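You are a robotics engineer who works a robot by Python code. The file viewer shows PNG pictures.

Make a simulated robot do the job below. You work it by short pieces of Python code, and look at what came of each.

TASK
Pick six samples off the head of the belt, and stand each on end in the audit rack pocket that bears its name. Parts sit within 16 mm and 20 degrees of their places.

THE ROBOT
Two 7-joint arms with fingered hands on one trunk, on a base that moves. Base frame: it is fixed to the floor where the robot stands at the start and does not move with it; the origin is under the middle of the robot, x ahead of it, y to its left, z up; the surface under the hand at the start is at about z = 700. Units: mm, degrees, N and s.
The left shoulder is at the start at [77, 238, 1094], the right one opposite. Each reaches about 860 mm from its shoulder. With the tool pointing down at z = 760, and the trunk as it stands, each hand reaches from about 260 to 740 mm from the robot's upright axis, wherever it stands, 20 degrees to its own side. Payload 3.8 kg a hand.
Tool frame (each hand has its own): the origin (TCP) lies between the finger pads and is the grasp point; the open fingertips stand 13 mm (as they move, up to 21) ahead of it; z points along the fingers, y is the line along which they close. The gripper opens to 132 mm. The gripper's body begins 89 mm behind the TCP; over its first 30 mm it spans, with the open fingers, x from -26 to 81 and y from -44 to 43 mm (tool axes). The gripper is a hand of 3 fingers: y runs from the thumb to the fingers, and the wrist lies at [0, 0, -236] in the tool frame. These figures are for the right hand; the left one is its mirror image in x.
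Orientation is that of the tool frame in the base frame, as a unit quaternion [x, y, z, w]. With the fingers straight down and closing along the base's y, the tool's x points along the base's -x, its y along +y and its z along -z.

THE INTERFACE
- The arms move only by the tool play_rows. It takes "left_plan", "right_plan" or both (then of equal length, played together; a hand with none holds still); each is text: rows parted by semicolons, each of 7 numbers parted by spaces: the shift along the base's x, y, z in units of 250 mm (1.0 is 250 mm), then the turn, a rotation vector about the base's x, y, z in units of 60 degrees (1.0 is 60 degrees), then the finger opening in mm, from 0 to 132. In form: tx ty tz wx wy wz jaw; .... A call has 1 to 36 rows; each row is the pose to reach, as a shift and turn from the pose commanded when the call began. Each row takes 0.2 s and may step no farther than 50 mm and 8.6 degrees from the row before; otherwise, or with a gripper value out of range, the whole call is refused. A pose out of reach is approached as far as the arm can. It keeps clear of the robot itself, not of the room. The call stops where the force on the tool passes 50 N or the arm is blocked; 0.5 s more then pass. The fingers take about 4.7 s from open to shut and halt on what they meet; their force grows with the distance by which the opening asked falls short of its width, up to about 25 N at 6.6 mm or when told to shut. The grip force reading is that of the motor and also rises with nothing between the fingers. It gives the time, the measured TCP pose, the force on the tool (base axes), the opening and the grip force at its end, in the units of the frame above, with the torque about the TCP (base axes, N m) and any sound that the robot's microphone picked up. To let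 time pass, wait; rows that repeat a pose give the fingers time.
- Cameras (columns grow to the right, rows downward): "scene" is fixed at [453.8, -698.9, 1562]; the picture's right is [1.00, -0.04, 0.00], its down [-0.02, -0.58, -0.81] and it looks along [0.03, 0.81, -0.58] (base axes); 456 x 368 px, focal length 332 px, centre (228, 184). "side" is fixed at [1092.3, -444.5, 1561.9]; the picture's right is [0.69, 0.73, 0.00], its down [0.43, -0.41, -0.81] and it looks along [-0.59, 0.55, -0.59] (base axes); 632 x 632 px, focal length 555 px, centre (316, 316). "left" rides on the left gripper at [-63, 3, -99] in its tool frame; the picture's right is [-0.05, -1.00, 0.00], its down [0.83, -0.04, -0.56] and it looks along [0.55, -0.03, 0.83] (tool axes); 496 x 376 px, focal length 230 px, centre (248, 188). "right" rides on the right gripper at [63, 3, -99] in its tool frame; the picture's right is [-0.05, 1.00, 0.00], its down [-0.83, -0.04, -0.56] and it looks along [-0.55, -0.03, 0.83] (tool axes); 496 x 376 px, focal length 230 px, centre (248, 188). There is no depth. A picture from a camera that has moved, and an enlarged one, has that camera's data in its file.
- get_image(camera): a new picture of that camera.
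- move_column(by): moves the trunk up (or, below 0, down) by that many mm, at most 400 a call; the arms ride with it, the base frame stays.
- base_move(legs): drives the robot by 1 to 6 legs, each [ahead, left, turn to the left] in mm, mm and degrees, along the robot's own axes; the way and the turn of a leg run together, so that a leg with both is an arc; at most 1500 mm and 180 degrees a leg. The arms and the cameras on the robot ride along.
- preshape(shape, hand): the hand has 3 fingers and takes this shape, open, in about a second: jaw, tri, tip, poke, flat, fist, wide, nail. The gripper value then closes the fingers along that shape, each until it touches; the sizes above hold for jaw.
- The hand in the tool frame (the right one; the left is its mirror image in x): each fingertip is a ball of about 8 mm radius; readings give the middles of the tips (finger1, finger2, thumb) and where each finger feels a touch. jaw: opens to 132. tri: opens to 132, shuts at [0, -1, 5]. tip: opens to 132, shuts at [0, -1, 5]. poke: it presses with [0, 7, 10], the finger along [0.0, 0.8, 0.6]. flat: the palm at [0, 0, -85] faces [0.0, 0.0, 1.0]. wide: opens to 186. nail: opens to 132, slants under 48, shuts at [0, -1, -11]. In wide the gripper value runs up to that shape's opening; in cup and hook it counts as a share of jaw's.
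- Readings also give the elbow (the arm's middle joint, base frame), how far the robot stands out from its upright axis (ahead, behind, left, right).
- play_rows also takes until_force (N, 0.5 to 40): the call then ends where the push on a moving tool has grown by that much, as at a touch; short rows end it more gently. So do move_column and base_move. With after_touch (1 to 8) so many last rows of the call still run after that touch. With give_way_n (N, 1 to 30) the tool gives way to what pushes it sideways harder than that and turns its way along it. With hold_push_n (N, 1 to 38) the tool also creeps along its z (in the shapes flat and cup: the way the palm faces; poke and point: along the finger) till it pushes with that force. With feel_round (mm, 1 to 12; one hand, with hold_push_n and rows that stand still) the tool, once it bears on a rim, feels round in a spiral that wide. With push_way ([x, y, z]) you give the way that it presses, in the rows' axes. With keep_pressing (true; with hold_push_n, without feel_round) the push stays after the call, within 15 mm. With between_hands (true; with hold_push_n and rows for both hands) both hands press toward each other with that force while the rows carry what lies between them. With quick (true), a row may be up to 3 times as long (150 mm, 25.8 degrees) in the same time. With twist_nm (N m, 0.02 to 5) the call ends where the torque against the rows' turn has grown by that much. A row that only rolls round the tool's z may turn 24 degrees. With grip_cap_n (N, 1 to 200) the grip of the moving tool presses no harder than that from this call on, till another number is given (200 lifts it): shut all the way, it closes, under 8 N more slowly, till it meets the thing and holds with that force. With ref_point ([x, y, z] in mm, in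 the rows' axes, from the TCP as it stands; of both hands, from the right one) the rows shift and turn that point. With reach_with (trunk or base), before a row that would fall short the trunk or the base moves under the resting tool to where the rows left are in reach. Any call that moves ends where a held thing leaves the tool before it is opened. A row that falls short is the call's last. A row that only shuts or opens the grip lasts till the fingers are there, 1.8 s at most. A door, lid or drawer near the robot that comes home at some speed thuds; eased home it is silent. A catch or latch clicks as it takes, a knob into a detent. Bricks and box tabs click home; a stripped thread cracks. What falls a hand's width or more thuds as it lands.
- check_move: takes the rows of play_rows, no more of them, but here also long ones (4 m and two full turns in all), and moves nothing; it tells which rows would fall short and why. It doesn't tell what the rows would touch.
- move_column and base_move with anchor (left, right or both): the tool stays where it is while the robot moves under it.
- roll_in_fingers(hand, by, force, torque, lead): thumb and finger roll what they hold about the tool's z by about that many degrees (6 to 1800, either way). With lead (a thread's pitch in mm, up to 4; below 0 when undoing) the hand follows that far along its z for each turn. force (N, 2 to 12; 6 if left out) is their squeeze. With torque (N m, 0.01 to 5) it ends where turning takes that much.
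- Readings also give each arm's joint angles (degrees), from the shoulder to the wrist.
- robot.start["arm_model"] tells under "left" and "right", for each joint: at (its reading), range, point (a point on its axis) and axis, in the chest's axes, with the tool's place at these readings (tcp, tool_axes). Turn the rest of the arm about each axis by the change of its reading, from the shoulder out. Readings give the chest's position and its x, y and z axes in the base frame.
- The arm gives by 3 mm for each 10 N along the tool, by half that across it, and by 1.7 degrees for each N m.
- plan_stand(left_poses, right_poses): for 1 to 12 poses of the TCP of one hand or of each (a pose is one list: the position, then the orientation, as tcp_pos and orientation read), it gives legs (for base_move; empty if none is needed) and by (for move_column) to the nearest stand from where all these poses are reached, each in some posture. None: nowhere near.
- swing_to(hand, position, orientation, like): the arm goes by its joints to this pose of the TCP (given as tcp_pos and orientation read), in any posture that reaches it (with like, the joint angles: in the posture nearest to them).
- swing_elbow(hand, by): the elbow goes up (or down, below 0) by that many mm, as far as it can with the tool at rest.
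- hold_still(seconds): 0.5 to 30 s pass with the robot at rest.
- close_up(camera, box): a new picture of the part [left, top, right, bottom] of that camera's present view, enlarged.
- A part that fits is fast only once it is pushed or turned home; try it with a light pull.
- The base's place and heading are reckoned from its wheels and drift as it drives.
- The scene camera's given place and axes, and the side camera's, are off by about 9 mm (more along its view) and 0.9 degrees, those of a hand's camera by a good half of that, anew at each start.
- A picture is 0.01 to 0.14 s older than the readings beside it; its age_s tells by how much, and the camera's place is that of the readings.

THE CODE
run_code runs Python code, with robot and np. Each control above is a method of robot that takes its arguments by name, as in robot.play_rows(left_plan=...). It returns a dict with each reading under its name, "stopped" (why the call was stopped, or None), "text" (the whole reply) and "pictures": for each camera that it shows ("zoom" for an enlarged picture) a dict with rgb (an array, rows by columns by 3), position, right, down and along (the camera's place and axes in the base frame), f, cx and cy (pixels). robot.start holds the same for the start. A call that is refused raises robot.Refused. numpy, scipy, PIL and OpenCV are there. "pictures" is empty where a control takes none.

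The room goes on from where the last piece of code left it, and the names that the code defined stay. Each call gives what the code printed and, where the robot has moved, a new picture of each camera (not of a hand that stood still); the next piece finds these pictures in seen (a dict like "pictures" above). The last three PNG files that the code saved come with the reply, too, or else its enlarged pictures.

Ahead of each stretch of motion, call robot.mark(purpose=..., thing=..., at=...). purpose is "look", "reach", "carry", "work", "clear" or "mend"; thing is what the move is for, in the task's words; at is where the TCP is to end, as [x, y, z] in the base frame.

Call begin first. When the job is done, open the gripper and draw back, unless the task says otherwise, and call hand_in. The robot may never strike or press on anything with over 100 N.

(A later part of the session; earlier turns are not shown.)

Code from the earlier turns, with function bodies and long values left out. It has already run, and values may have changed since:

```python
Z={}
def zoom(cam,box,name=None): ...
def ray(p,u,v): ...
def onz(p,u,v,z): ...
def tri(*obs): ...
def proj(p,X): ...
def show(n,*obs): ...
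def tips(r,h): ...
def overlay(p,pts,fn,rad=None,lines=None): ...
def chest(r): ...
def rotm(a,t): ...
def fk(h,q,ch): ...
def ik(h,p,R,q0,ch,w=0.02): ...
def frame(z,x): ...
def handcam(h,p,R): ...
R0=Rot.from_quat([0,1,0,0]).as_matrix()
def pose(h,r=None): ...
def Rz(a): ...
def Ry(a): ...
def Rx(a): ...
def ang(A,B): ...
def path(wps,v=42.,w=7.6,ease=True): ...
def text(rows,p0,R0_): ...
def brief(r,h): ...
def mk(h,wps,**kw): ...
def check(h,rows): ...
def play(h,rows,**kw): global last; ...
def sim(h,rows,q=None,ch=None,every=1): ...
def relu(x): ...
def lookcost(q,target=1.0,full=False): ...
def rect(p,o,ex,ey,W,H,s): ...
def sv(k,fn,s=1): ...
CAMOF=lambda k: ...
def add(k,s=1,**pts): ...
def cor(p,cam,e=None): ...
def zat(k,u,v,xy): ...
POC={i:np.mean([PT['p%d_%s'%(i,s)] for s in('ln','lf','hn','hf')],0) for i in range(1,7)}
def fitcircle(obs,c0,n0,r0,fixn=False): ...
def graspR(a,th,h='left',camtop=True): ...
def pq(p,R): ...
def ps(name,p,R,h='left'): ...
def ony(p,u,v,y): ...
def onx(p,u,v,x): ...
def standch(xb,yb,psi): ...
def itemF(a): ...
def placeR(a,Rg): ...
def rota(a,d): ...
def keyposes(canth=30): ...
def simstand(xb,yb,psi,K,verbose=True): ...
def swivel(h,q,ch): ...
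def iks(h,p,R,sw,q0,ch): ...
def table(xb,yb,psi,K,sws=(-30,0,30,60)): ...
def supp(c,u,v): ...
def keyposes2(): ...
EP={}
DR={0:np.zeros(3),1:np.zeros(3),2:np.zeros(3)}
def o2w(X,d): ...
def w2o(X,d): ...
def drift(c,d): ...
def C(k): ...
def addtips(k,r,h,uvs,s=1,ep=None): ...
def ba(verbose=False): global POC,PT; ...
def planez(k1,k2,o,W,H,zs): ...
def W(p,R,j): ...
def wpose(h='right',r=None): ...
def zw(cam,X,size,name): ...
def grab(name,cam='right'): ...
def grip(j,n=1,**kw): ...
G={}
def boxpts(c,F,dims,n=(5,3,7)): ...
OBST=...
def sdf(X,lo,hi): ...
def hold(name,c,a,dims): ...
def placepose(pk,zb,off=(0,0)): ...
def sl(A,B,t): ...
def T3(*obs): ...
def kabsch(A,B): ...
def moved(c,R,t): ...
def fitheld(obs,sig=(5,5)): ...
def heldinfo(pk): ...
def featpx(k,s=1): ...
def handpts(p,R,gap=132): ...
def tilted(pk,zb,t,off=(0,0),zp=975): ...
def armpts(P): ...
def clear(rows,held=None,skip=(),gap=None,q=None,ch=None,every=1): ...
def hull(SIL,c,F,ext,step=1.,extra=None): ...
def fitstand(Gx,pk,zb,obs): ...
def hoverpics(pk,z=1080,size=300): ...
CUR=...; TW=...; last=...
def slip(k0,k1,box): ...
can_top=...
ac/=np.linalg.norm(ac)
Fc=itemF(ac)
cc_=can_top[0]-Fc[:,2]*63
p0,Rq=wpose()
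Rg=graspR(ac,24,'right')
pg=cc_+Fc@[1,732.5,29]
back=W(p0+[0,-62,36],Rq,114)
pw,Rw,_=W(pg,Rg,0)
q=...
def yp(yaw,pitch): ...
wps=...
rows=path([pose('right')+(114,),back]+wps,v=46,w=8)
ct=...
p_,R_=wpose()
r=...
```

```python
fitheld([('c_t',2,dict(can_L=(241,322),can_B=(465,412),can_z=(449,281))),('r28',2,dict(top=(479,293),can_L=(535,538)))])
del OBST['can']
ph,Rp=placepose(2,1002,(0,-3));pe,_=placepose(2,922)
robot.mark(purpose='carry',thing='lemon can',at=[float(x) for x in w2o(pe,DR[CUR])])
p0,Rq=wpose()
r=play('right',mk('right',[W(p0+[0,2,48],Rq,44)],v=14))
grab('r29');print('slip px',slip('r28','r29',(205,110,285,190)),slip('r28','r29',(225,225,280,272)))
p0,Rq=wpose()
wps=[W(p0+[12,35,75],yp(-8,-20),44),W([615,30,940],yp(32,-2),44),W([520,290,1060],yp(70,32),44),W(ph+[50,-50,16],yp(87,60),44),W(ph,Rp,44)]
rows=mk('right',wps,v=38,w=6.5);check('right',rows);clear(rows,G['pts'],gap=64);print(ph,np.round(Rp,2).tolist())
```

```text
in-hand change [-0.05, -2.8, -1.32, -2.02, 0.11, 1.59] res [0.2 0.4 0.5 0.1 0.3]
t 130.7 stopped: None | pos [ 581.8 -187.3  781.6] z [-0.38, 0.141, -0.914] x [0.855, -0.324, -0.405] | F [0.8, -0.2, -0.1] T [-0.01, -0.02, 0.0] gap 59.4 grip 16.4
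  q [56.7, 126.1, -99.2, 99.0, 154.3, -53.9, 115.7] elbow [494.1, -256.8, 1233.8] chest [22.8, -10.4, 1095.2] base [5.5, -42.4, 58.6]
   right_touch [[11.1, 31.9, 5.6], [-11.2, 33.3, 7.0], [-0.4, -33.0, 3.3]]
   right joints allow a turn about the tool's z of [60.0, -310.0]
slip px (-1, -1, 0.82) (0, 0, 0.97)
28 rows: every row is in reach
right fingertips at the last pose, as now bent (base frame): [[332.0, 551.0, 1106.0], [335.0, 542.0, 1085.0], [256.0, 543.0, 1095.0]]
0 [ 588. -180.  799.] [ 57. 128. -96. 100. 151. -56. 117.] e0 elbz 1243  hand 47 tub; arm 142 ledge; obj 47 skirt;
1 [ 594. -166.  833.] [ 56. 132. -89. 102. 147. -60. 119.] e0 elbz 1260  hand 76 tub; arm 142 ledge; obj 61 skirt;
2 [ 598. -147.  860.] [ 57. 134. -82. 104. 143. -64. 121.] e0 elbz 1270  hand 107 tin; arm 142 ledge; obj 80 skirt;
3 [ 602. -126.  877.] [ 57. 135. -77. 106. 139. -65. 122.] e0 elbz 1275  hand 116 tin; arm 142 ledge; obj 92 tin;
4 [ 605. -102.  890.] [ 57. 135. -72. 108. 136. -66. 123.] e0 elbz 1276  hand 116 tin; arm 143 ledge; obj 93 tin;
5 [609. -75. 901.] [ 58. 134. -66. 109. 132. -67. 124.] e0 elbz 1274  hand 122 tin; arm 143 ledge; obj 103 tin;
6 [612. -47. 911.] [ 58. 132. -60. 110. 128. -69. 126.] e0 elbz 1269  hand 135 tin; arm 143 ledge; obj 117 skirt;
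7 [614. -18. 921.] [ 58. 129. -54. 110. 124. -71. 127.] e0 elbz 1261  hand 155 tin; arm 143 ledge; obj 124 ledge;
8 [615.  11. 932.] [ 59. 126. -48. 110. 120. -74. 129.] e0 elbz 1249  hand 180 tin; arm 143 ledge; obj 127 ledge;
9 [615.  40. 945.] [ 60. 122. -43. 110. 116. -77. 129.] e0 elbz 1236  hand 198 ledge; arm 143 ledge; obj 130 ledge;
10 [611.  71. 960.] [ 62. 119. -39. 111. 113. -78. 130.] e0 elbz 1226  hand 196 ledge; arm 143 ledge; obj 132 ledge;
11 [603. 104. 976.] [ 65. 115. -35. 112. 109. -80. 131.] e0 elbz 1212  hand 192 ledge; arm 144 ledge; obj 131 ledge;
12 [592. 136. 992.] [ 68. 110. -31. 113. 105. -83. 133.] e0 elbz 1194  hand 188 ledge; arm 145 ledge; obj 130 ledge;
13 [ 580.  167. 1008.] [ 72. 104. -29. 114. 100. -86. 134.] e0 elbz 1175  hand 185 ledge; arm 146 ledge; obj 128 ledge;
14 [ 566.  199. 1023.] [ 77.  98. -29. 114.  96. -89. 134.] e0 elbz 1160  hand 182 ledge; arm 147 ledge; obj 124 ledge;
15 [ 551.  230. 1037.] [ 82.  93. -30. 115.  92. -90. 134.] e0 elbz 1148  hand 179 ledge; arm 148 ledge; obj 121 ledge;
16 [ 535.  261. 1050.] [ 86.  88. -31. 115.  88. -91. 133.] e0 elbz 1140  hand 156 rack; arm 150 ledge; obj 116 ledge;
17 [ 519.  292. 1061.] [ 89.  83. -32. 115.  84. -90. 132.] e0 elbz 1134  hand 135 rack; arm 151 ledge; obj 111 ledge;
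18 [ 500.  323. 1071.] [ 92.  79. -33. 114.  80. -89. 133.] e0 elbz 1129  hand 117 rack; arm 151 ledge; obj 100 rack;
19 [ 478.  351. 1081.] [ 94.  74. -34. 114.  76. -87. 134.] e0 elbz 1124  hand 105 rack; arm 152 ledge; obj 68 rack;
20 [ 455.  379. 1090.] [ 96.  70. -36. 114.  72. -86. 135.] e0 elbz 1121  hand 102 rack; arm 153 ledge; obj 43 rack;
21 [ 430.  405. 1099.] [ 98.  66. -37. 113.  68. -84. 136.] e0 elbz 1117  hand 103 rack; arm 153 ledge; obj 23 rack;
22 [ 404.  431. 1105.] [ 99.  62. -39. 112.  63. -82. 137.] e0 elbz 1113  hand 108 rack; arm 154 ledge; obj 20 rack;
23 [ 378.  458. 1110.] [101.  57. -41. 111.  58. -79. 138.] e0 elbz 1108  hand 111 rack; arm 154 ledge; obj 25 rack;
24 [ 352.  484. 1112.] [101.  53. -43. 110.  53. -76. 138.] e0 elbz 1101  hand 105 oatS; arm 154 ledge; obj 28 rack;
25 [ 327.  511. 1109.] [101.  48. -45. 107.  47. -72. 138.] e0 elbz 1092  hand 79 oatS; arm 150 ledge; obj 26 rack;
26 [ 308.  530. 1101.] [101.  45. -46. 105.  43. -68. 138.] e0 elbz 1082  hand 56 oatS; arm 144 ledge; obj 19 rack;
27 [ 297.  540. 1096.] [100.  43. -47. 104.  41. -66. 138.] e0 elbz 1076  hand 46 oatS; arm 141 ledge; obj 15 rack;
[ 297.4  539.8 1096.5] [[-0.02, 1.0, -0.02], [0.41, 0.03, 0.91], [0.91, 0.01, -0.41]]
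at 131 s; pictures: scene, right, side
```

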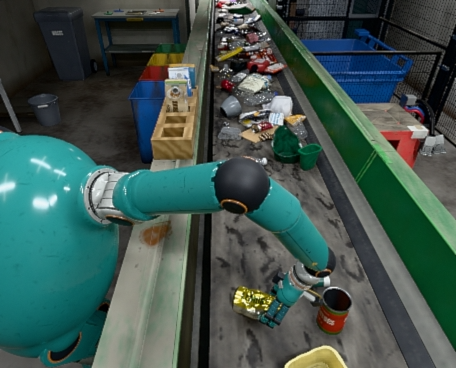

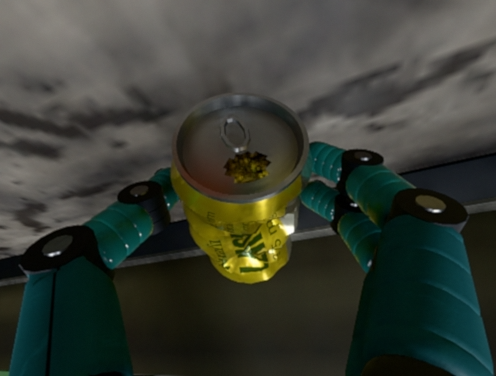

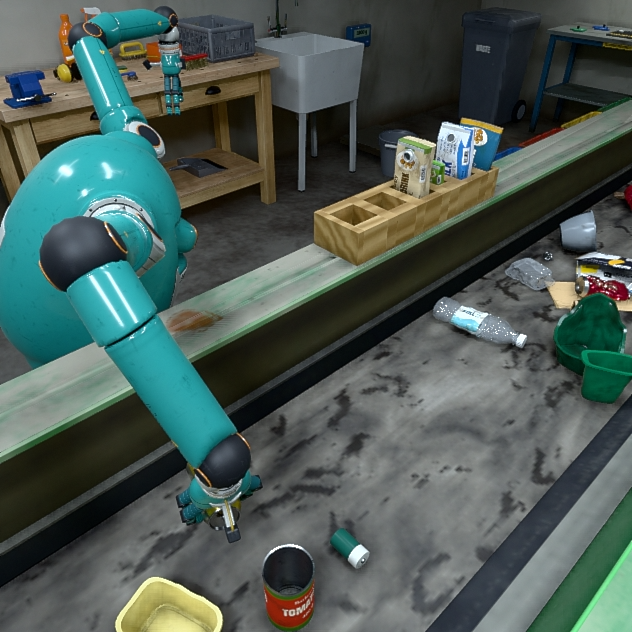

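```python
r=play('right',rows);heldinfo(2);hoverpics(2,1050,240)
print('slip px',slip('r28','r_t',(205,110,285,190)),slip('r28','r_t',(225,225,280,272)))
```

```text
t 136.7 stopped: None | pos [ 294.8  540.7 1095. ] z [-0.026, 0.914, -0.404] x [-0.019, 0.404, 0.915] | F [0.0, -0.3, -0.5] T [0.0, -0.01, -0.06] gap 59.4 grip 16.1
  q [99.0, 41.8, -44.8, 103.6, 40.5, -67.3, 136.0] elbow [485.6, 124.9, 1067.8] chest [22.8, -10.0, 1094.7] base [5.4, -42.4, 58.6]
   right_touch [[10.5, 32.1, 5.0], [-10.9, 33.0, 6.8], [0.5, -32.9, 3.1]]
   right joints allow a turn about the tool's z of [100.0, -360.0]
bottom centre [ 295.7  541.9 1000.5] off pocket [-1.3 -0.7] turn off (x,y,z) [0.2 0.4 0.2]
r_t {'can_B': (551, 439), 'can_L': (535, 535), 'can_z': (418, 481), 'top': (478, 291)}
s_t {'can_B': (499, 368), 'can_L': (453, 629), 'can_z': (368, 386), 'top': (495, 176)}
c_t {'can_B': (494, 278), 'can_L': (506, 489), 'can_z': (381, 327), 'top': (433, 136)}
pocket in hand cam {'ln': [402.0, 584.0], 'hn': [599.0, 589.0], 'lf': [420.0, 430.0], 'hf': [584.0, 431.0]}
slip px (0, 0, 0.22) (0, 0, 0.53)
at 137 s; pictures: scene, right, side, a.png, b.png, c.png
```

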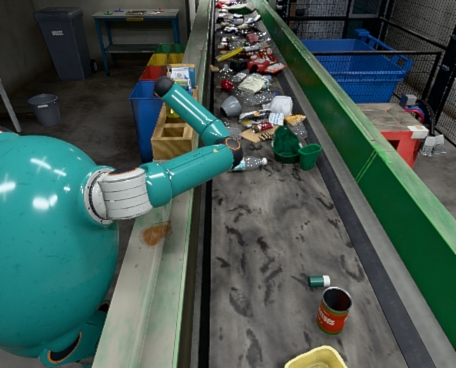

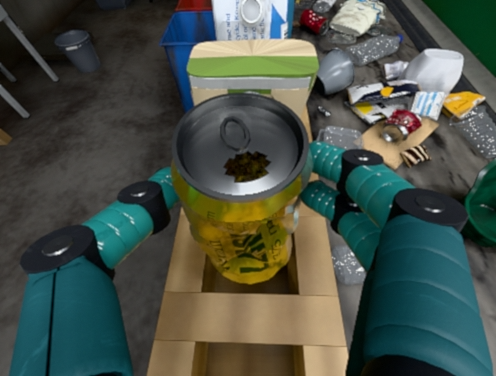

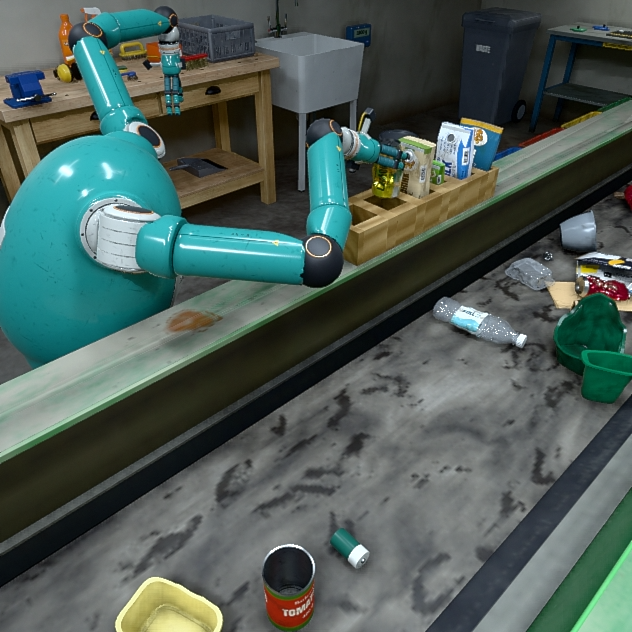

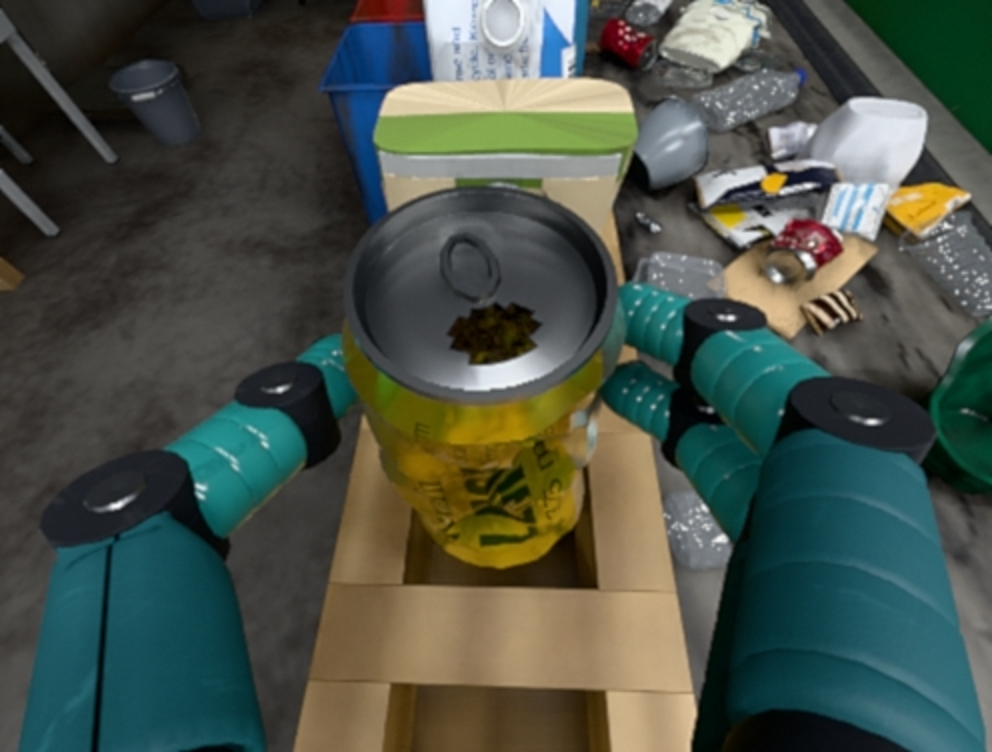

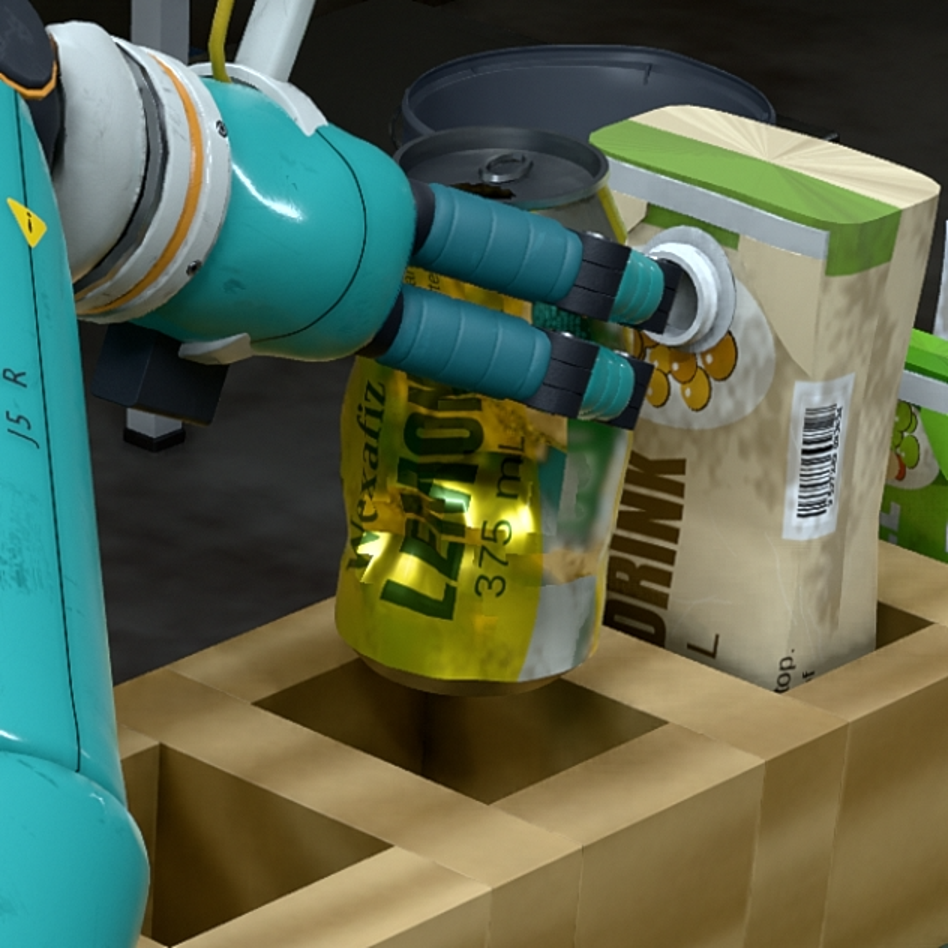

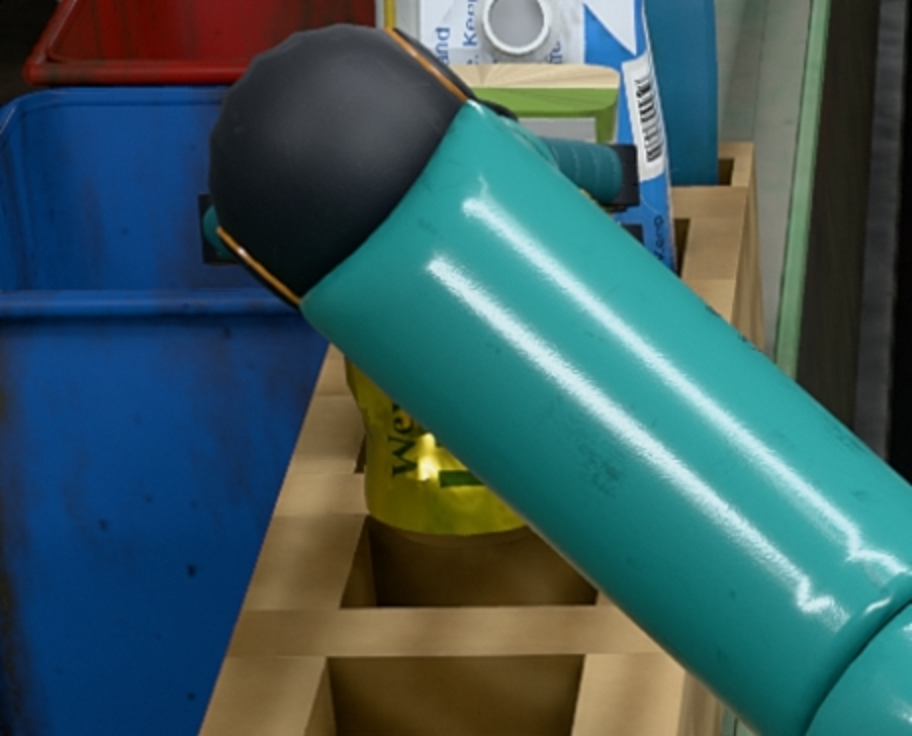

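```python
tp=fitcircle([('r_t',2,[(343,300),(485,184),(618,292),(480,404),(385,215),(580,218)]),('s_t',1.5,[(393,160),(500,126),(609,172),(440,133),(570,138)])],[297,543,1128],[0,0,1],27.5,True)
bt=fitcircle([('s_t',1.5,[(345,643),(390,667),(450,680),(520,681),(570,669),(593,648)]),('c_t',2,[(372,515),(410,531),(465,535),(520,527)]),('r_t',2,[(460,560),(500,569),(540,559)])],[297,543,1008],[0,0,1],33,True)
print(POC[2]);p,R=wpose();print(p+R@G['feat']['top'])
```

```text
circle [ 297.1  540.8 1130.4] [0.0, -0.0, 1.0] 26.5 rms 0.59
circle [ 296.6  543.2 1009.2] [0.0, 0.0, 1.0] 34.0 rms 0.27
[297.  542.6 985.6]
[ 296.5  539.5 1127.5]
at 137 s; pictures: none, as the robot has not moved
```

```python
p1,Re=placepose(2,990,(-.7,0));p2,_=placepose(2,920.5,(-.7,0))
r=play('right',mk('right',[W(p1,Re,44),W(p2,Re,44)],v=10),until_force=3);heldinfo(2)
zw('side',np.r_[POC[2][:2],1020],260,'s_t');sv('s_t','b.png',1.2)
tin_top=fitcircle([('s_tin',1.5,[(210,360),(480,100),(725,340),(290,172),(650,168)]),('c_tin',2,[(272,200),(420,67),(673,280),(590,125)]),('r_tin',2,[(243,555),(480,699),(642,600),(300,655),(600,668)])],[762,-185,808],[0,0,1],37,True)
zoom('side',[240,534,338,632],'s_tin2');print('tin picture change',np.abs(Z['s_tin2']['rgb'].astype(int)-Z['s_tin']['rgb']).mean());sv('s_tin2','c.png',1.5)
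```

```text
t 140.5 stopped: None | pos [ 296.5  543.1 1017.6] z [-0.021, 0.911, -0.413] x [-0.027, 0.412, 0.911] | F [-0.5, 0.2, -0.4] T [0.01, 0.0, 0.02] gap 59.4 grip 15.8
  q [91.3, 41.0, -49.0, 104.9, 32.1, -62.1, 138.8] elbow [488.6, 113.1, 1023.0] chest [24.8, -10.5, 1095.7] base [5.5, -42.4, 58.6]
   right_touch [[10.8, 31.6, 4.7], [-10.8, 32.4, 7.2], [-0.1, -33.1, 3.1]]
   right joints allow a turn about the tool's z of [100.0, -360.0]
bottom centre [298.3 543.5 923.1] off pocket [1.3 0.9] turn off (x,y,z) [-0.3 -0.2  0.1]
circle [ 760.7 -186.4  811.8] [-0.0, 0.0, 1.0] 37.5 rms 0.35
tin picture change 5.989127677188485
at 140 s; pictures: scene, right, side, b.png, c.png
```

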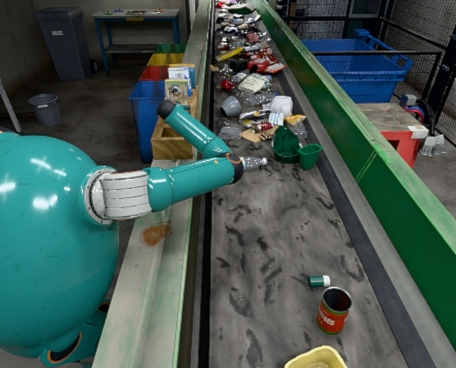

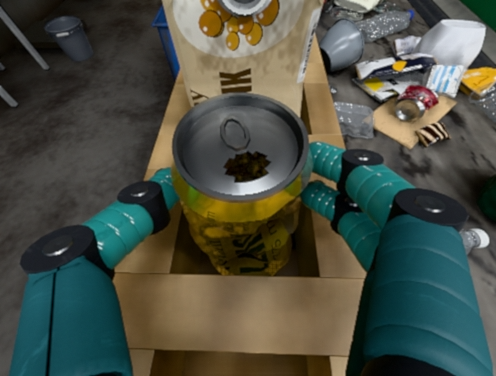

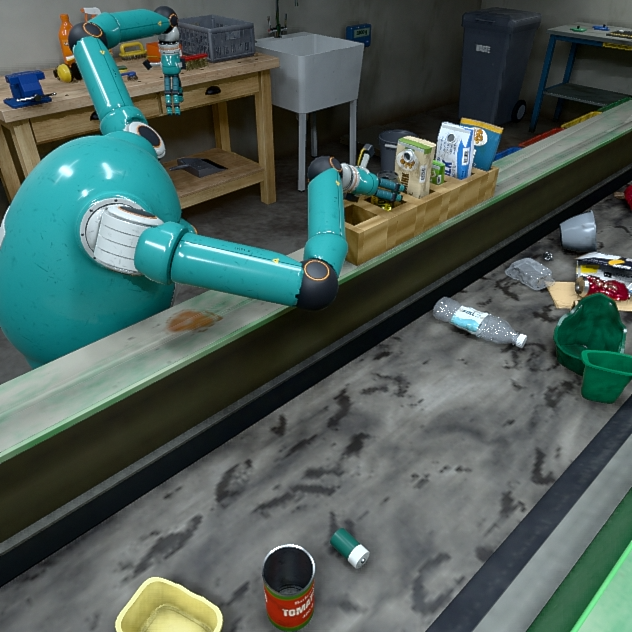

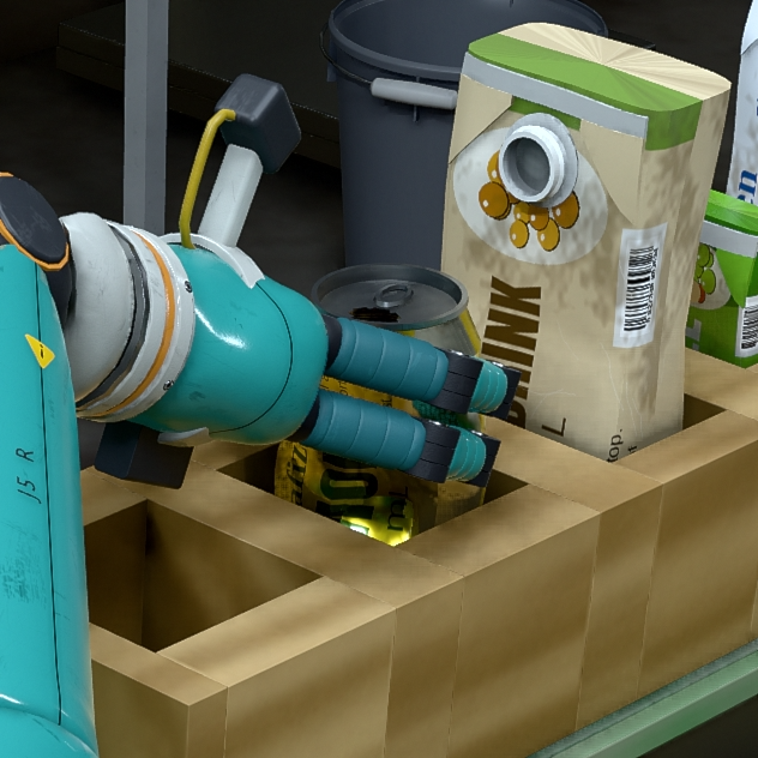

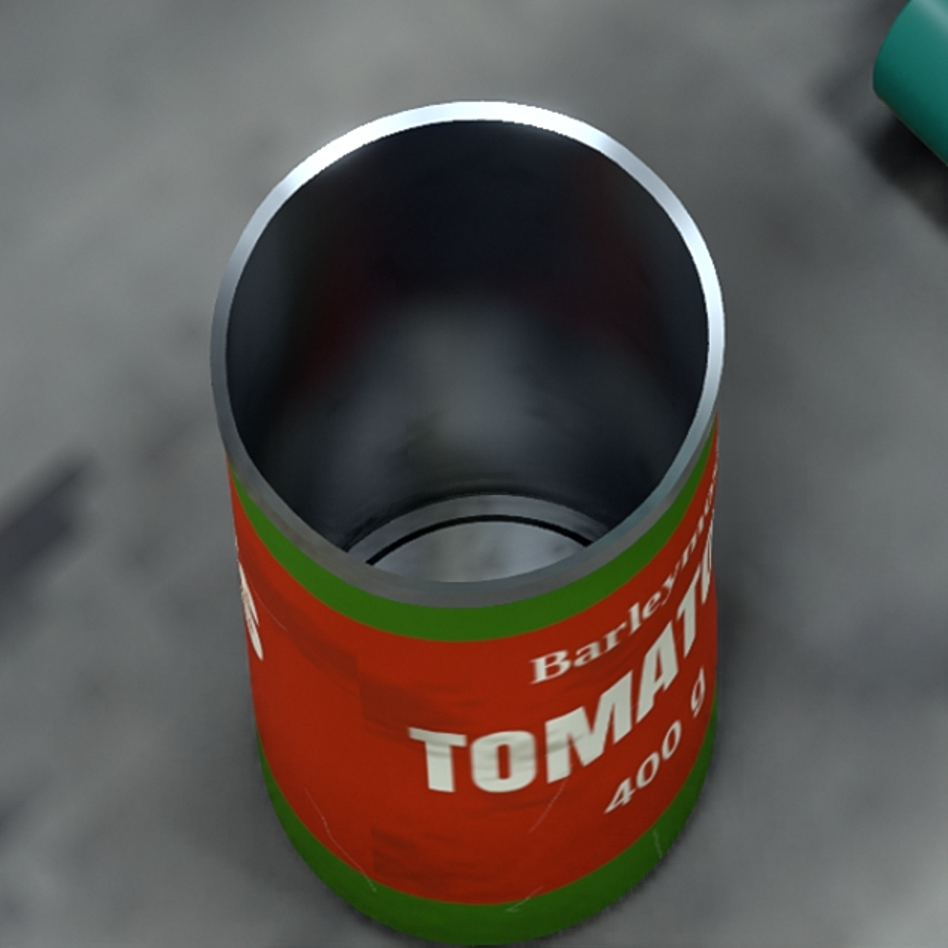

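```python
GC=dict(G);OBST['canS']=([260,507,900],[335,580,1052])
p0,Rq=wpose()
Rg=yp(15,30);tc=tin_top[0].copy();pg=np.r_[tc[:2],785]-Rg[:,2]*5;print(pg)
back=W(p0+[0,-58,34],Rq,90)
wps=[W(p0+[55,-125,52],yp(88,56),92),W([535,220,1015],yp(66,34),100),W([665,-50,935],yp(34,24),100),W(pg+[-32,8,92],yp(18,28),100),W(pg-Rg[:,2]*56,Rg,100)]
rows=path([pose('right')+(90,),back]+wps,v=46,w=8);check('right',rows+[W(pg,Rg,100)]);clear(rows+[W(pg,Rg,100)])
```

```text
[ 758.3 -187.1  789.3]
23 rows: every row is in reach
right fingertips at the last pose, as now bent (base frame): [[776.0, -223.0, 791.0], [756.0, -230.0, 779.0], [746.0, -152.0, 785.0]]
0 [ 298.  525. 1031.] [ 91.  43. -48. 109.  33. -65. 140.] e0 elbz 1029  hand 6 canS; arm 110 ledge;
1 [ 298.  485. 1052.] [ 91.  48. -45. 118.  36. -70. 142.] e0 elbz 1040  hand 13 canS; arm 120 ledge;
2 [ 322.  449. 1065.] [ 93.  53. -42. 122.  46. -76. 142.] e0 elbz 1062  hand 46 canS; arm 134 ledge;
3 [ 355.  418. 1070.] [ 92.  59. -38. 124.  55. -79. 141.] e0 elbz 1078  hand 70 rack; arm 143 ledge;
4 [ 386.  384. 1067.] [ 90.  66. -35. 126.  61. -81. 142.] e0 elbz 1087  hand 70 rack; arm 147 ledge;
5 [ 418.  352. 1060.] [ 87.  72. -31. 128.  66. -82. 142.] e0 elbz 1095  hand 63 rack; arm 150 ledge;
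6 [ 449.  320. 1050.] [ 83.  79. -28. 129.  72. -82. 141.] e0 elbz 1105  hand 66 rack; arm 149 ledge;
7 [ 480.  288. 1038.] [ 78.  86. -25. 129.  76. -80. 140.] e0 elbz 1118  hand 89 rack; arm 148 ledge;
8 [ 509.  255. 1026.] [ 72.  94. -23. 129.  82. -77. 138.] e0 elbz 1139  hand 123 rack; arm 146 ledge;
9 [ 535.  219. 1015.] [ 67. 105. -24. 128.  88. -70. 137.] e0 elbz 1177  hand 139 ledge; arm 145 ledge;
10 [ 558.  181. 1004.] [ 66. 119. -32. 130.  93. -58. 136.] e0 elbz 1227  hand 150 ledge; arm 145 ledge;
11 [579. 142. 993.] [ 68. 128. -41. 131.  97. -51. 133.] e0 elbz 1256  hand 161 ledge; arm 145 ledge;
12 [598. 102. 982.] [ 69. 135. -50. 132. 100. -46. 130.] e0 elbz 1274  hand 172 ledge; arm 145 ledge;
13 [616.  61. 970.] [ 70. 140. -57. 131. 102. -42. 127.] e0 elbz 1284  hand 186 ledge; arm 146 ledge;
14 [633.  20. 958.] [ 70. 143. -64. 130. 103. -40. 124.] e0 elbz 1290  hand 181 tin; arm 146 ledge;
15 [651. -20. 945.] [ 70. 146. -71. 128. 105. -38. 121.] e0 elbz 1292  hand 143 tin; arm 146 ledge;
16 [670. -59. 932.] [ 77. 146. -80. 125. 102. -40. 120.] e0 elbz 1276  hand 111 tin; arm 147 ledge;
17 [689. -99. 920.] [ 86. 146. -90. 121.  98. -41. 120.] e7 elbz 1254  hand 91 tin; arm 150 ledge;
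18 [ 708. -139.  907.] [ 70. 146. -90. 117. 108. -27. 113.] e9 elbz 1286  hand 77 tin; arm 146 ledge;
19 [ 725. -175.  886.] [ 70. 146. -97. 115. 107. -21. 115.] e0 elbz 1285  hand 56 tin; arm 146 ledge;
20 [ 730. -190.  856.] [ 63. 142. -99. 114.  99. -10. 126.] e0 elbz 1285  hand 33 tin; arm 144 ledge;
21 [ 731. -194.  838.] [  69.  140. -105.  114.   80.  -11.  142.] e0 elbz 1268  hand 15 tin; arm 145 ledge;
22 [ 758. -187.  789.] [  80.  131. -116.  106.   67.  -11.  154.] e0 elbz 1226  hand 7 tin; arm 148 ledge;
at 140 s; pictures: scene, side
```

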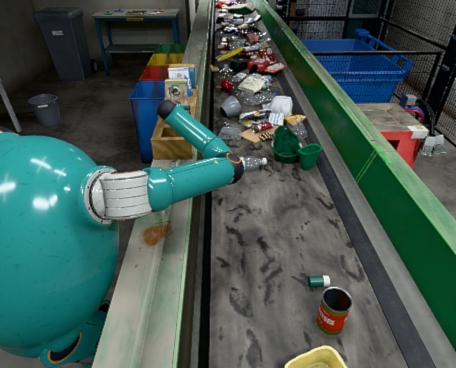

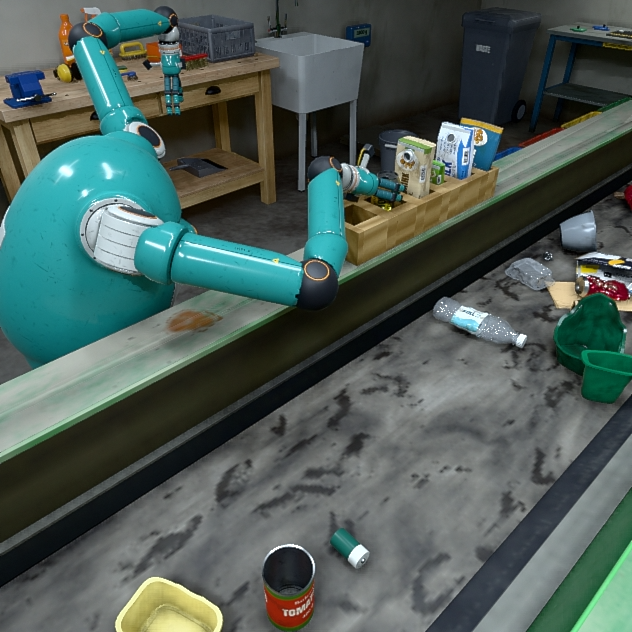

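```python
Rg=yp(25,14);pg=np.r_[tc[:2],785]-Rg[:,2]*5;print(pg)
wps=[W(p0+[55,-120,58],yp(88,52),92),W([550,230,1015],yp(70,20),100),W([680,-40,935],yp(42,8),100),W(pg+[-20,12,92],yp(28,12),100),W(pg-Rg[:,2]*52,Rg,100)]
rows=path([pose('right')+(90,),back]+wps,v=46,w=8);check('right',rows+[W(pg,Rg,100)]);q=clear(rows+[W(pg,Rg,100)])
Rp=yp(92,14);pp=np.r_[POC[1][:2],1013]-Rp[:,2]*5
rows2=path([W(pg,Rg,60),W(pg+[-5,15,75],Rg,60),W([640,70,1030],yp(52,10),60),W(pp+[70,-60,96],yp(85,14),60),W(pp+[0,0,74],Rp,60),W(pp,Rp,60)],v=40,w=6.5)
print();clear(rows2,boxpts(Rg.T@(np.r_[tc[:2],756]-pg),Rg.T@Rz(25),[75,75,112]),skip=['tin'],q=q,gap=70,every=2)
```

```text
[ 759.6 -186.9  789.9]
24 rows: every row is in reach
right fingertips at the last pose, as now bent (base frame): [[782.0, -219.0, 788.0], [762.0, -230.0, 782.0], [739.0, -155.0, 785.0]]
0 [ 298.  526. 1030.] [ 91.  43. -48. 109.  33. -65. 140.] e0 elbz 1029  hand 6 canS; arm 109 ledge;
1 [ 298.  487. 1051.] [ 91.  47. -45. 118.  36. -70. 142.] e0 elbz 1039  hand 12 canS; arm 119 ledge;
2 [ 319.  454. 1068.] [ 95.  52. -42. 120.  48. -77. 141.] e0 elbz 1068  hand 42 canS; arm 137 ledge;
3 [ 352.  426. 1076.] [ 96.  57. -38. 119.  59. -82. 138.] e0 elbz 1087  hand 70 canS; arm 148 ledge;
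4 [ 383.  395. 1073.] [ 95.  63. -36. 120.  66. -85. 138.] e0 elbz 1097  hand 76 rack; arm 152 ledge;
5 [ 415.  365. 1066.] [ 93.  68. -33. 120.  73. -87. 136.] e0 elbz 1103  hand 69 rack; arm 152 ledge;
6 [ 448.  337. 1057.] [ 90.  73. -31. 119.  78. -89. 134.] e0 elbz 1108  hand 66 rack; arm 151 ledge;
7 [ 479.  309. 1045.] [ 87.  78. -30. 117.  83. -90. 131.] e0 elbz 1113  hand 82 rack; arm 150 ledge;
8 [ 510.  279. 1033.] [ 84.  82. -29. 116.  87. -91. 128.] e0 elbz 1119  hand 111 rack; arm 149 ledge;
9 [ 538.  247. 1021.] [ 81.  87. -28. 114.  90. -92. 126.] e0 elbz 1127  hand 143 ledge; arm 148 ledge;
10 [ 562.  212. 1010.] [ 76.  94. -27. 113.  94. -91. 124.] e0 elbz 1141  hand 153 ledge; arm 147 ledge;
11 [583. 175. 999.] [ 69. 104. -28. 114. 100. -83. 122.] e0 elbz 1172  hand 166 ledge; arm 145 ledge;
12 [603. 136. 988.] [ 67. 114. -34. 114. 106. -75. 118.] e0 elbz 1209  hand 178 ledge; arm 145 ledge;
13 [621.  98. 977.] [ 66. 122. -41. 114. 111. -69. 114.] e0 elbz 1236  hand 191 ledge; arm 145 ledge;
14 [637.  58. 966.] [ 66. 128. -49. 114. 114. -65. 110.] e0 elbz 1253  hand 204 ledge; arm 145 ledge;
15 [654.  19. 954.] [ 66. 132. -56. 113. 117. -62. 106.] e0 elbz 1263  hand 174 tin; arm 145 ledge;
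16 [671. -20. 942.] [ 66. 134. -62. 110. 119. -60. 103.] e0 elbz 1269  hand 138 tin; arm 145 ledge;
17 [688. -58. 929.] [ 66. 136. -69. 108. 121. -57.  99.] e0 elbz 1272  hand 108 tin; arm 145 ledge;
18 [705. -98. 918.] [ 67. 137. -76. 105. 123. -53.  95.] e0 elbz 1273  hand 91 tin; arm 145 ledge;
19 [ 722. -136.  906.] [ 69. 138. -83. 102. 125. -50.  90.] e0 elbz 1270  hand 78 tin; arm 145 ledge;
20 [ 738. -172.  885.] [ 70. 137. -91.  98. 128. -45.  87.] e0 elbz 1263  hand 57 tin; arm 146 ledge;
21 [ 746. -187.  857.] [ 71. 135. -97.  97. 129. -39.  86.] e0 elbz 1254  hand 34 tin; arm 146 ledge;
22 [ 748. -192.  840.] [ 71. 134. -99.  96. 130. -36.  86.] e0 elbz 1248  hand 16 tin; arm 146 ledge;
23 [ 760. -187.  790.] [  71.  126. -105.   92.  132.  -29.   85.] e0 elbz 1222  hand 4 tin; arm 146 ledge;

0 [ 759. -185.  809.] [  71.  128. -102.   93.  131.  -32.   86.] e0 elbz 1231  hand 53 tub; arm 146 ledge; obj 18 belt;
2 [ 751. -163.  882.] [ 69. 135. -90.  97. 127. -43.  89.] e0 elbz 1259  hand 112 tub; arm 145 ledge; obj 62 battery;
4 [ 731. -113.  935.] [ 69. 138. -77. 101. 125. -53.  92.] e0 elbz 1273  hand 185 tub; arm 145 ledge; obj 108 battery;
6 [704. -52. 974.] [ 67. 138. -64. 104. 123. -61.  97.] e0 elbz 1278  hand 223 battery; arm 145 ledge; obj 147 battery;
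8 [ 673.   12. 1006.] [ 66. 133. -50. 106. 120. -70. 104.] e0 elbz 1271  hand 256 battery; arm 145 ledge; obj 183 battery;
10 [ 637.   75. 1032.] [ 64. 123. -33. 106. 115. -82. 111.] e0 elbz 1243  hand 242 ledge; arm 144 ledge; obj 201 ledge;
12 [ 594.  134. 1055.] [  76.  104.  -25.  106.  105. -100.  122.] e0 elbz 1180  hand 220 ledge; arm 147 ledge; obj 169 ledge;
14 [ 547.  191. 1076.] [  91.   88.  -28.  106.  100. -111.  128.] e0 elbz 1153  hand 202 ledge; arm 151 ledge; obj 140 ledge;
16 [ 495.  246. 1094.] [ 102.   76.  -34.  104.   98. -114.  132.] e0 elbz 1155  hand 164 rack; arm 155 ledge; obj 120 ledge;
18 [ 441.  299. 1107.] [ 110.   66.  -40.   99.   96. -114.  133.] e0 elbz 1167  hand 126 rack; arm 158 ledge; obj 56 rack;
20 [ 386.  352. 1113.] [ 116.   55.  -44.   93.   92. -113.  132.] e0 elbz 1175  hand 115 rack; arm 160 ledge; obj 37 rack;
22 [ 329.  404. 1109.] [ 120.   44.  -47.   84.   89. -110.  129.] e0 elbz 1181  hand 105 canS; arm 161 ledge; obj 33 rack;
24 [ 296.  431. 1062.] [ 117.   39.  -50.   84.   85. -105.  127.] e0 elbz 1158  hand 54 canS; arm 160 ledge; obj -13 rack;
26 [ 296.  431. 1018.] [ 112.   39.  -52.   88.   83. -102.  128.] e0 elbz 1131  hand 16 rack; arm 158 ledge; obj -39 rack;
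at 140 s; pictures: scene, side
```

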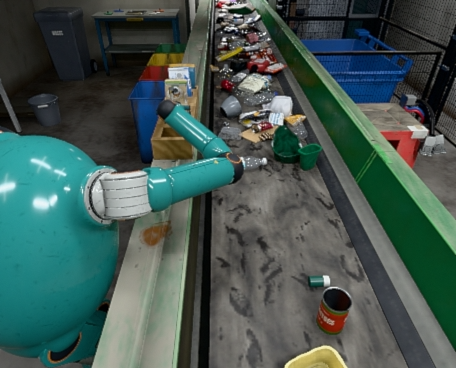

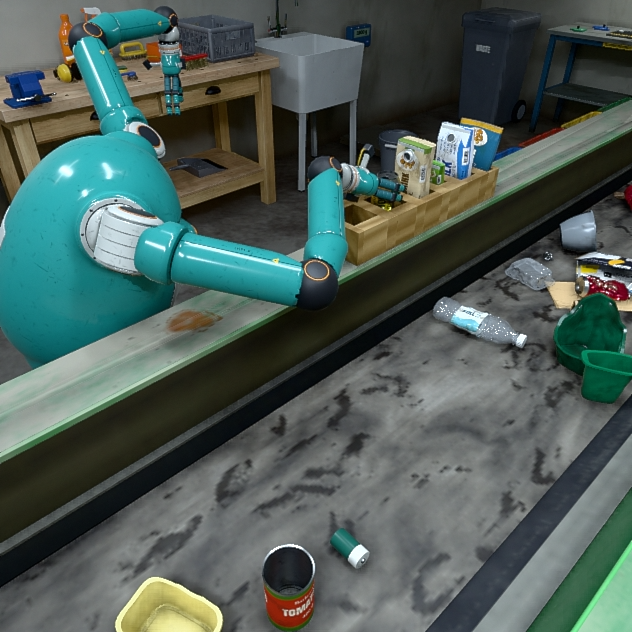

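```python
Rg=yp(25,17);pg=np.r_[tc[:2],785]-Rg[:,2]*5
wps=[W(p0+[55,-120,58],yp(88,52),92),W([550,230,1015],yp(70,20),100),W([680,-40,935],yp(42,9),100),W(pg+[-22,10,92],yp(28,14),100),W(pg-Rg[:,2]*52,Rg,100)]
robot.mark(purpose='clear',thing='lemon can',at=[float(x) for x in back[0]])
r=grip(90)
if r['right_finger_gap']>85 and not any(r.get('right_touch') or []):
    r=play('right',mk('right',[back],v=30))
    robot.mark(purpose='reach',thing='tomato tin',at=[float(x) for x in w2o(pg,DR[CUR])])
    r=play('right',mk('right',wps,v=46,w=8));print(wpose()[0],pg-Rg[:,2]*52)
    c=grab('r30');th_=np.linspace(0,2*np.pi,25);ring=tc+37.5*np.c_[np.cos(th_),np.sin(th_),0*th_]
    zoom('right',[130,70,370,252],'r30z');EP['r30z']=CUR;overlay(C('r30z'),ring,'a.png')
    c=zw('side',pg+[0,0,35],240,'s_t');overlay(c,TW('right'),'b.png',8)
    zw('side',np.r_[POC[3][:2],1030]+[0,-30,0],340,'s_p2');sv('s_p2','c.png',1.5)
```

```text
t 142.0 stopped: None | pos [ 296.6  543.  1017.6] z [-0.021, 0.911, -0.413] x [-0.027, 0.412, 0.911] | F [-0.1, 0.5, -0.3] T [0.03, 0.03, 0.02] gap 85.9 grip 0.0
  q [91.3, 41.1, -49.0, 105.0, 32.1, -62.1, 138.8] elbow [488.6, 113.1, 1023.0] chest [24.8, -10.5, 1095.7] base [5.5, -42.4, 58.6]
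   left_mean force [-0.11, -0.02, -0.03]
   right_mean force [-0.06, -0.08, 0.05]
   right joints allow a turn about the tool's z of [100.0, -360.0]
t 143.3 stopped: None | pos [ 294.   483.2 1050.1] z [-0.021, 0.911, -0.413] x [-0.027, 0.412, 0.911] | F [0.2, -0.1, -0.3] T [0.01, -0.02, 0.01] gap 85.9 grip 0.0
  q [91.2, 47.4, -45.2, 118.3, 36.0, -70.3, 142.4] elbow [509.8, 89.9, 1038.6] chest [24.8, -10.5, 1095.8] base [5.5, -42.4, 58.6]
   right joints allow a turn about the tool's z of [100.0, -360.0]
t 147.9 stopped: None | pos [ 744.9 -192.2  839.3] z [0.269, 0.122, -0.955] x [0.868, 0.4, 0.295] | F [0.7, 0.5, 0.3] T [0.0, -0.01, 0.01] gap 99.6 grip 0.0
  q [66.9, 134.5, -98.0, 98.9, 131.9, -29.8, 85.3] elbow [457.0, -284.1, 1255.6] chest [24.8, -10.5, 1095.5] base [5.5, -42.4, 58.6]
   right joints allow a turn about the tool's z of [110.0, -270.0]
[ 748.6 -190.   839.3] [ 745.6 -193.5  839.5]
at 148 s; pictures: scene, right, side, a.png, b.png, c.png
```

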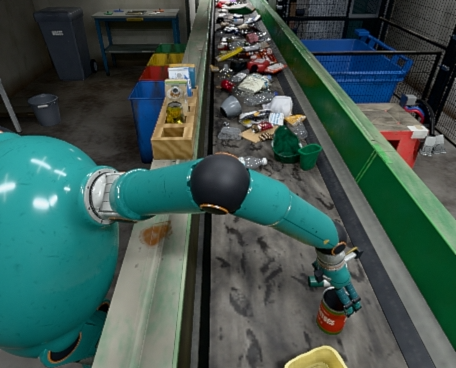

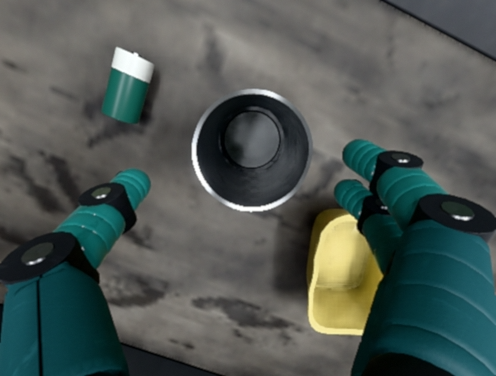

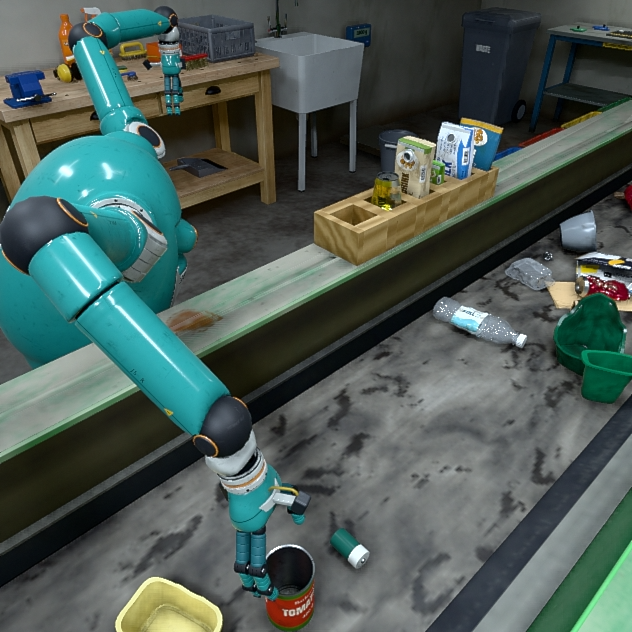

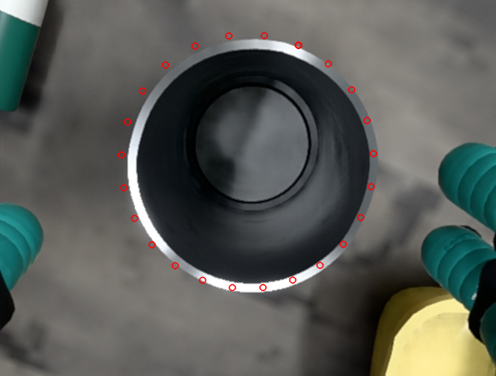

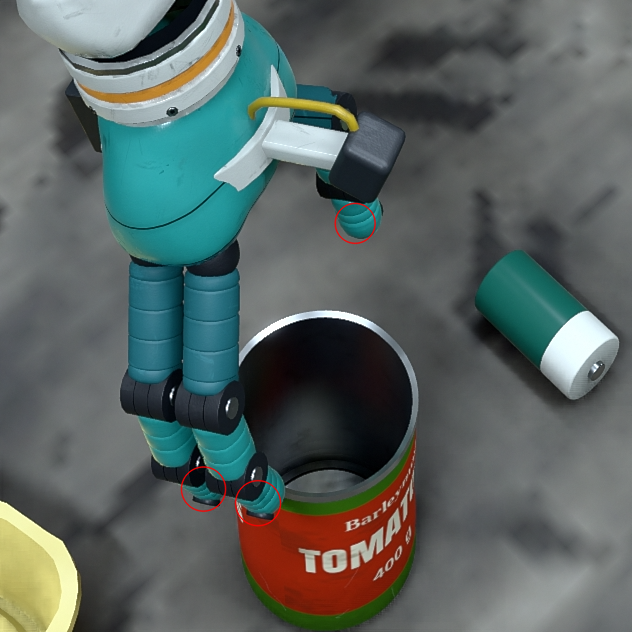

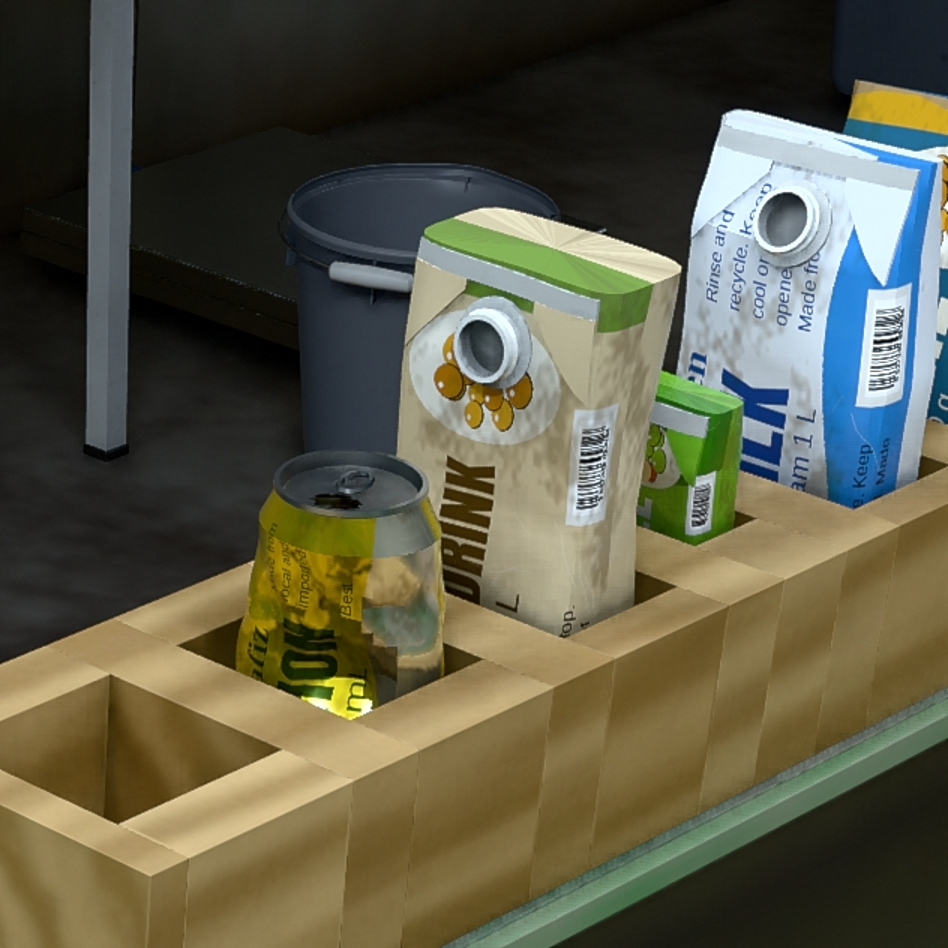

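```python
dl=Rz(25)@[-0.8,-1.0,0];tc=tc+dl;pg=pg+dl
r=play('right',mk('right',[W(pg-Rg[:,2]*25,Rg,98),W(pg,Rg,92)],v=16));print(wpose()[0],pg)
grab('r31')
if r['stopped'] is None and np.linalg.norm(r['right_ft_force'])<3:
    r=grip(50,grip_cap_n=16);print(r['right_fingertips'])
grab('r32');sv('r32','a.png',2)
zw('side',pg+[0,0,-20],180,'s_t');sv('s_t','b.png',1.5)
zw('scene',pg+[0,0,-20],220,'c_t');sv('c_t','c.png',2)
```

```text
t 149.3 stopped: None | pos [ 753.9 -192.5  789.4] z [0.26, 0.125, -0.958] x [0.867, 0.406, 0.288] | F [-0.5, -1.2, 0.9] T [-0.02, -0.03, -0.02] gap 88.6 grip 0.0
  q [69.1, 127.1, -105.0, 94.3, 135.1, -24.6, 81.6] elbow [487.3, -275.3, 1228.8] chest [24.9, -10.4, 1095.5] base [5.5, -42.4, 58.6]
   right joints allow a turn about the tool's z of [110.0, -270.0]
[ 757.6 -190.3  789.4] [ 759.1 -188.3  789.8]
t 150.6 stopped: None | pos [ 753.8 -192.5  789.3] z [0.26, 0.123, -0.958] x [0.867, 0.406, 0.288] | F [-0.4, -0.4, 0.7] T [-0.05, -0.01, -0.01] gap 66.7 grip 15.6
  q [69.1, 127.2, -105.0, 94.4, 135.0, -24.5, 81.7] elbow [487.3, -275.3, 1228.8] chest [24.9, -10.4, 1095.5] base [5.5, -42.4, 58.6]
   left_mean force [0.03, -0.12, -0.38]
   right_mean force [0.01, -0.22, -0.08]
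   right_touch [[10.2, 34.7, 5.4], [-10.3, 33.2, 5.1], [1.0, -38.6, 4.5]]
   right joints allow a turn about the tool's z of [110.0, -270.0]
[[12.3, 38.4, 5.3], [-10.9, 38.2, 4.9], [0.2, -45.1, 4.1]]
at 151 s; pictures: scene, right, side, a.png, b.png, c.png
```

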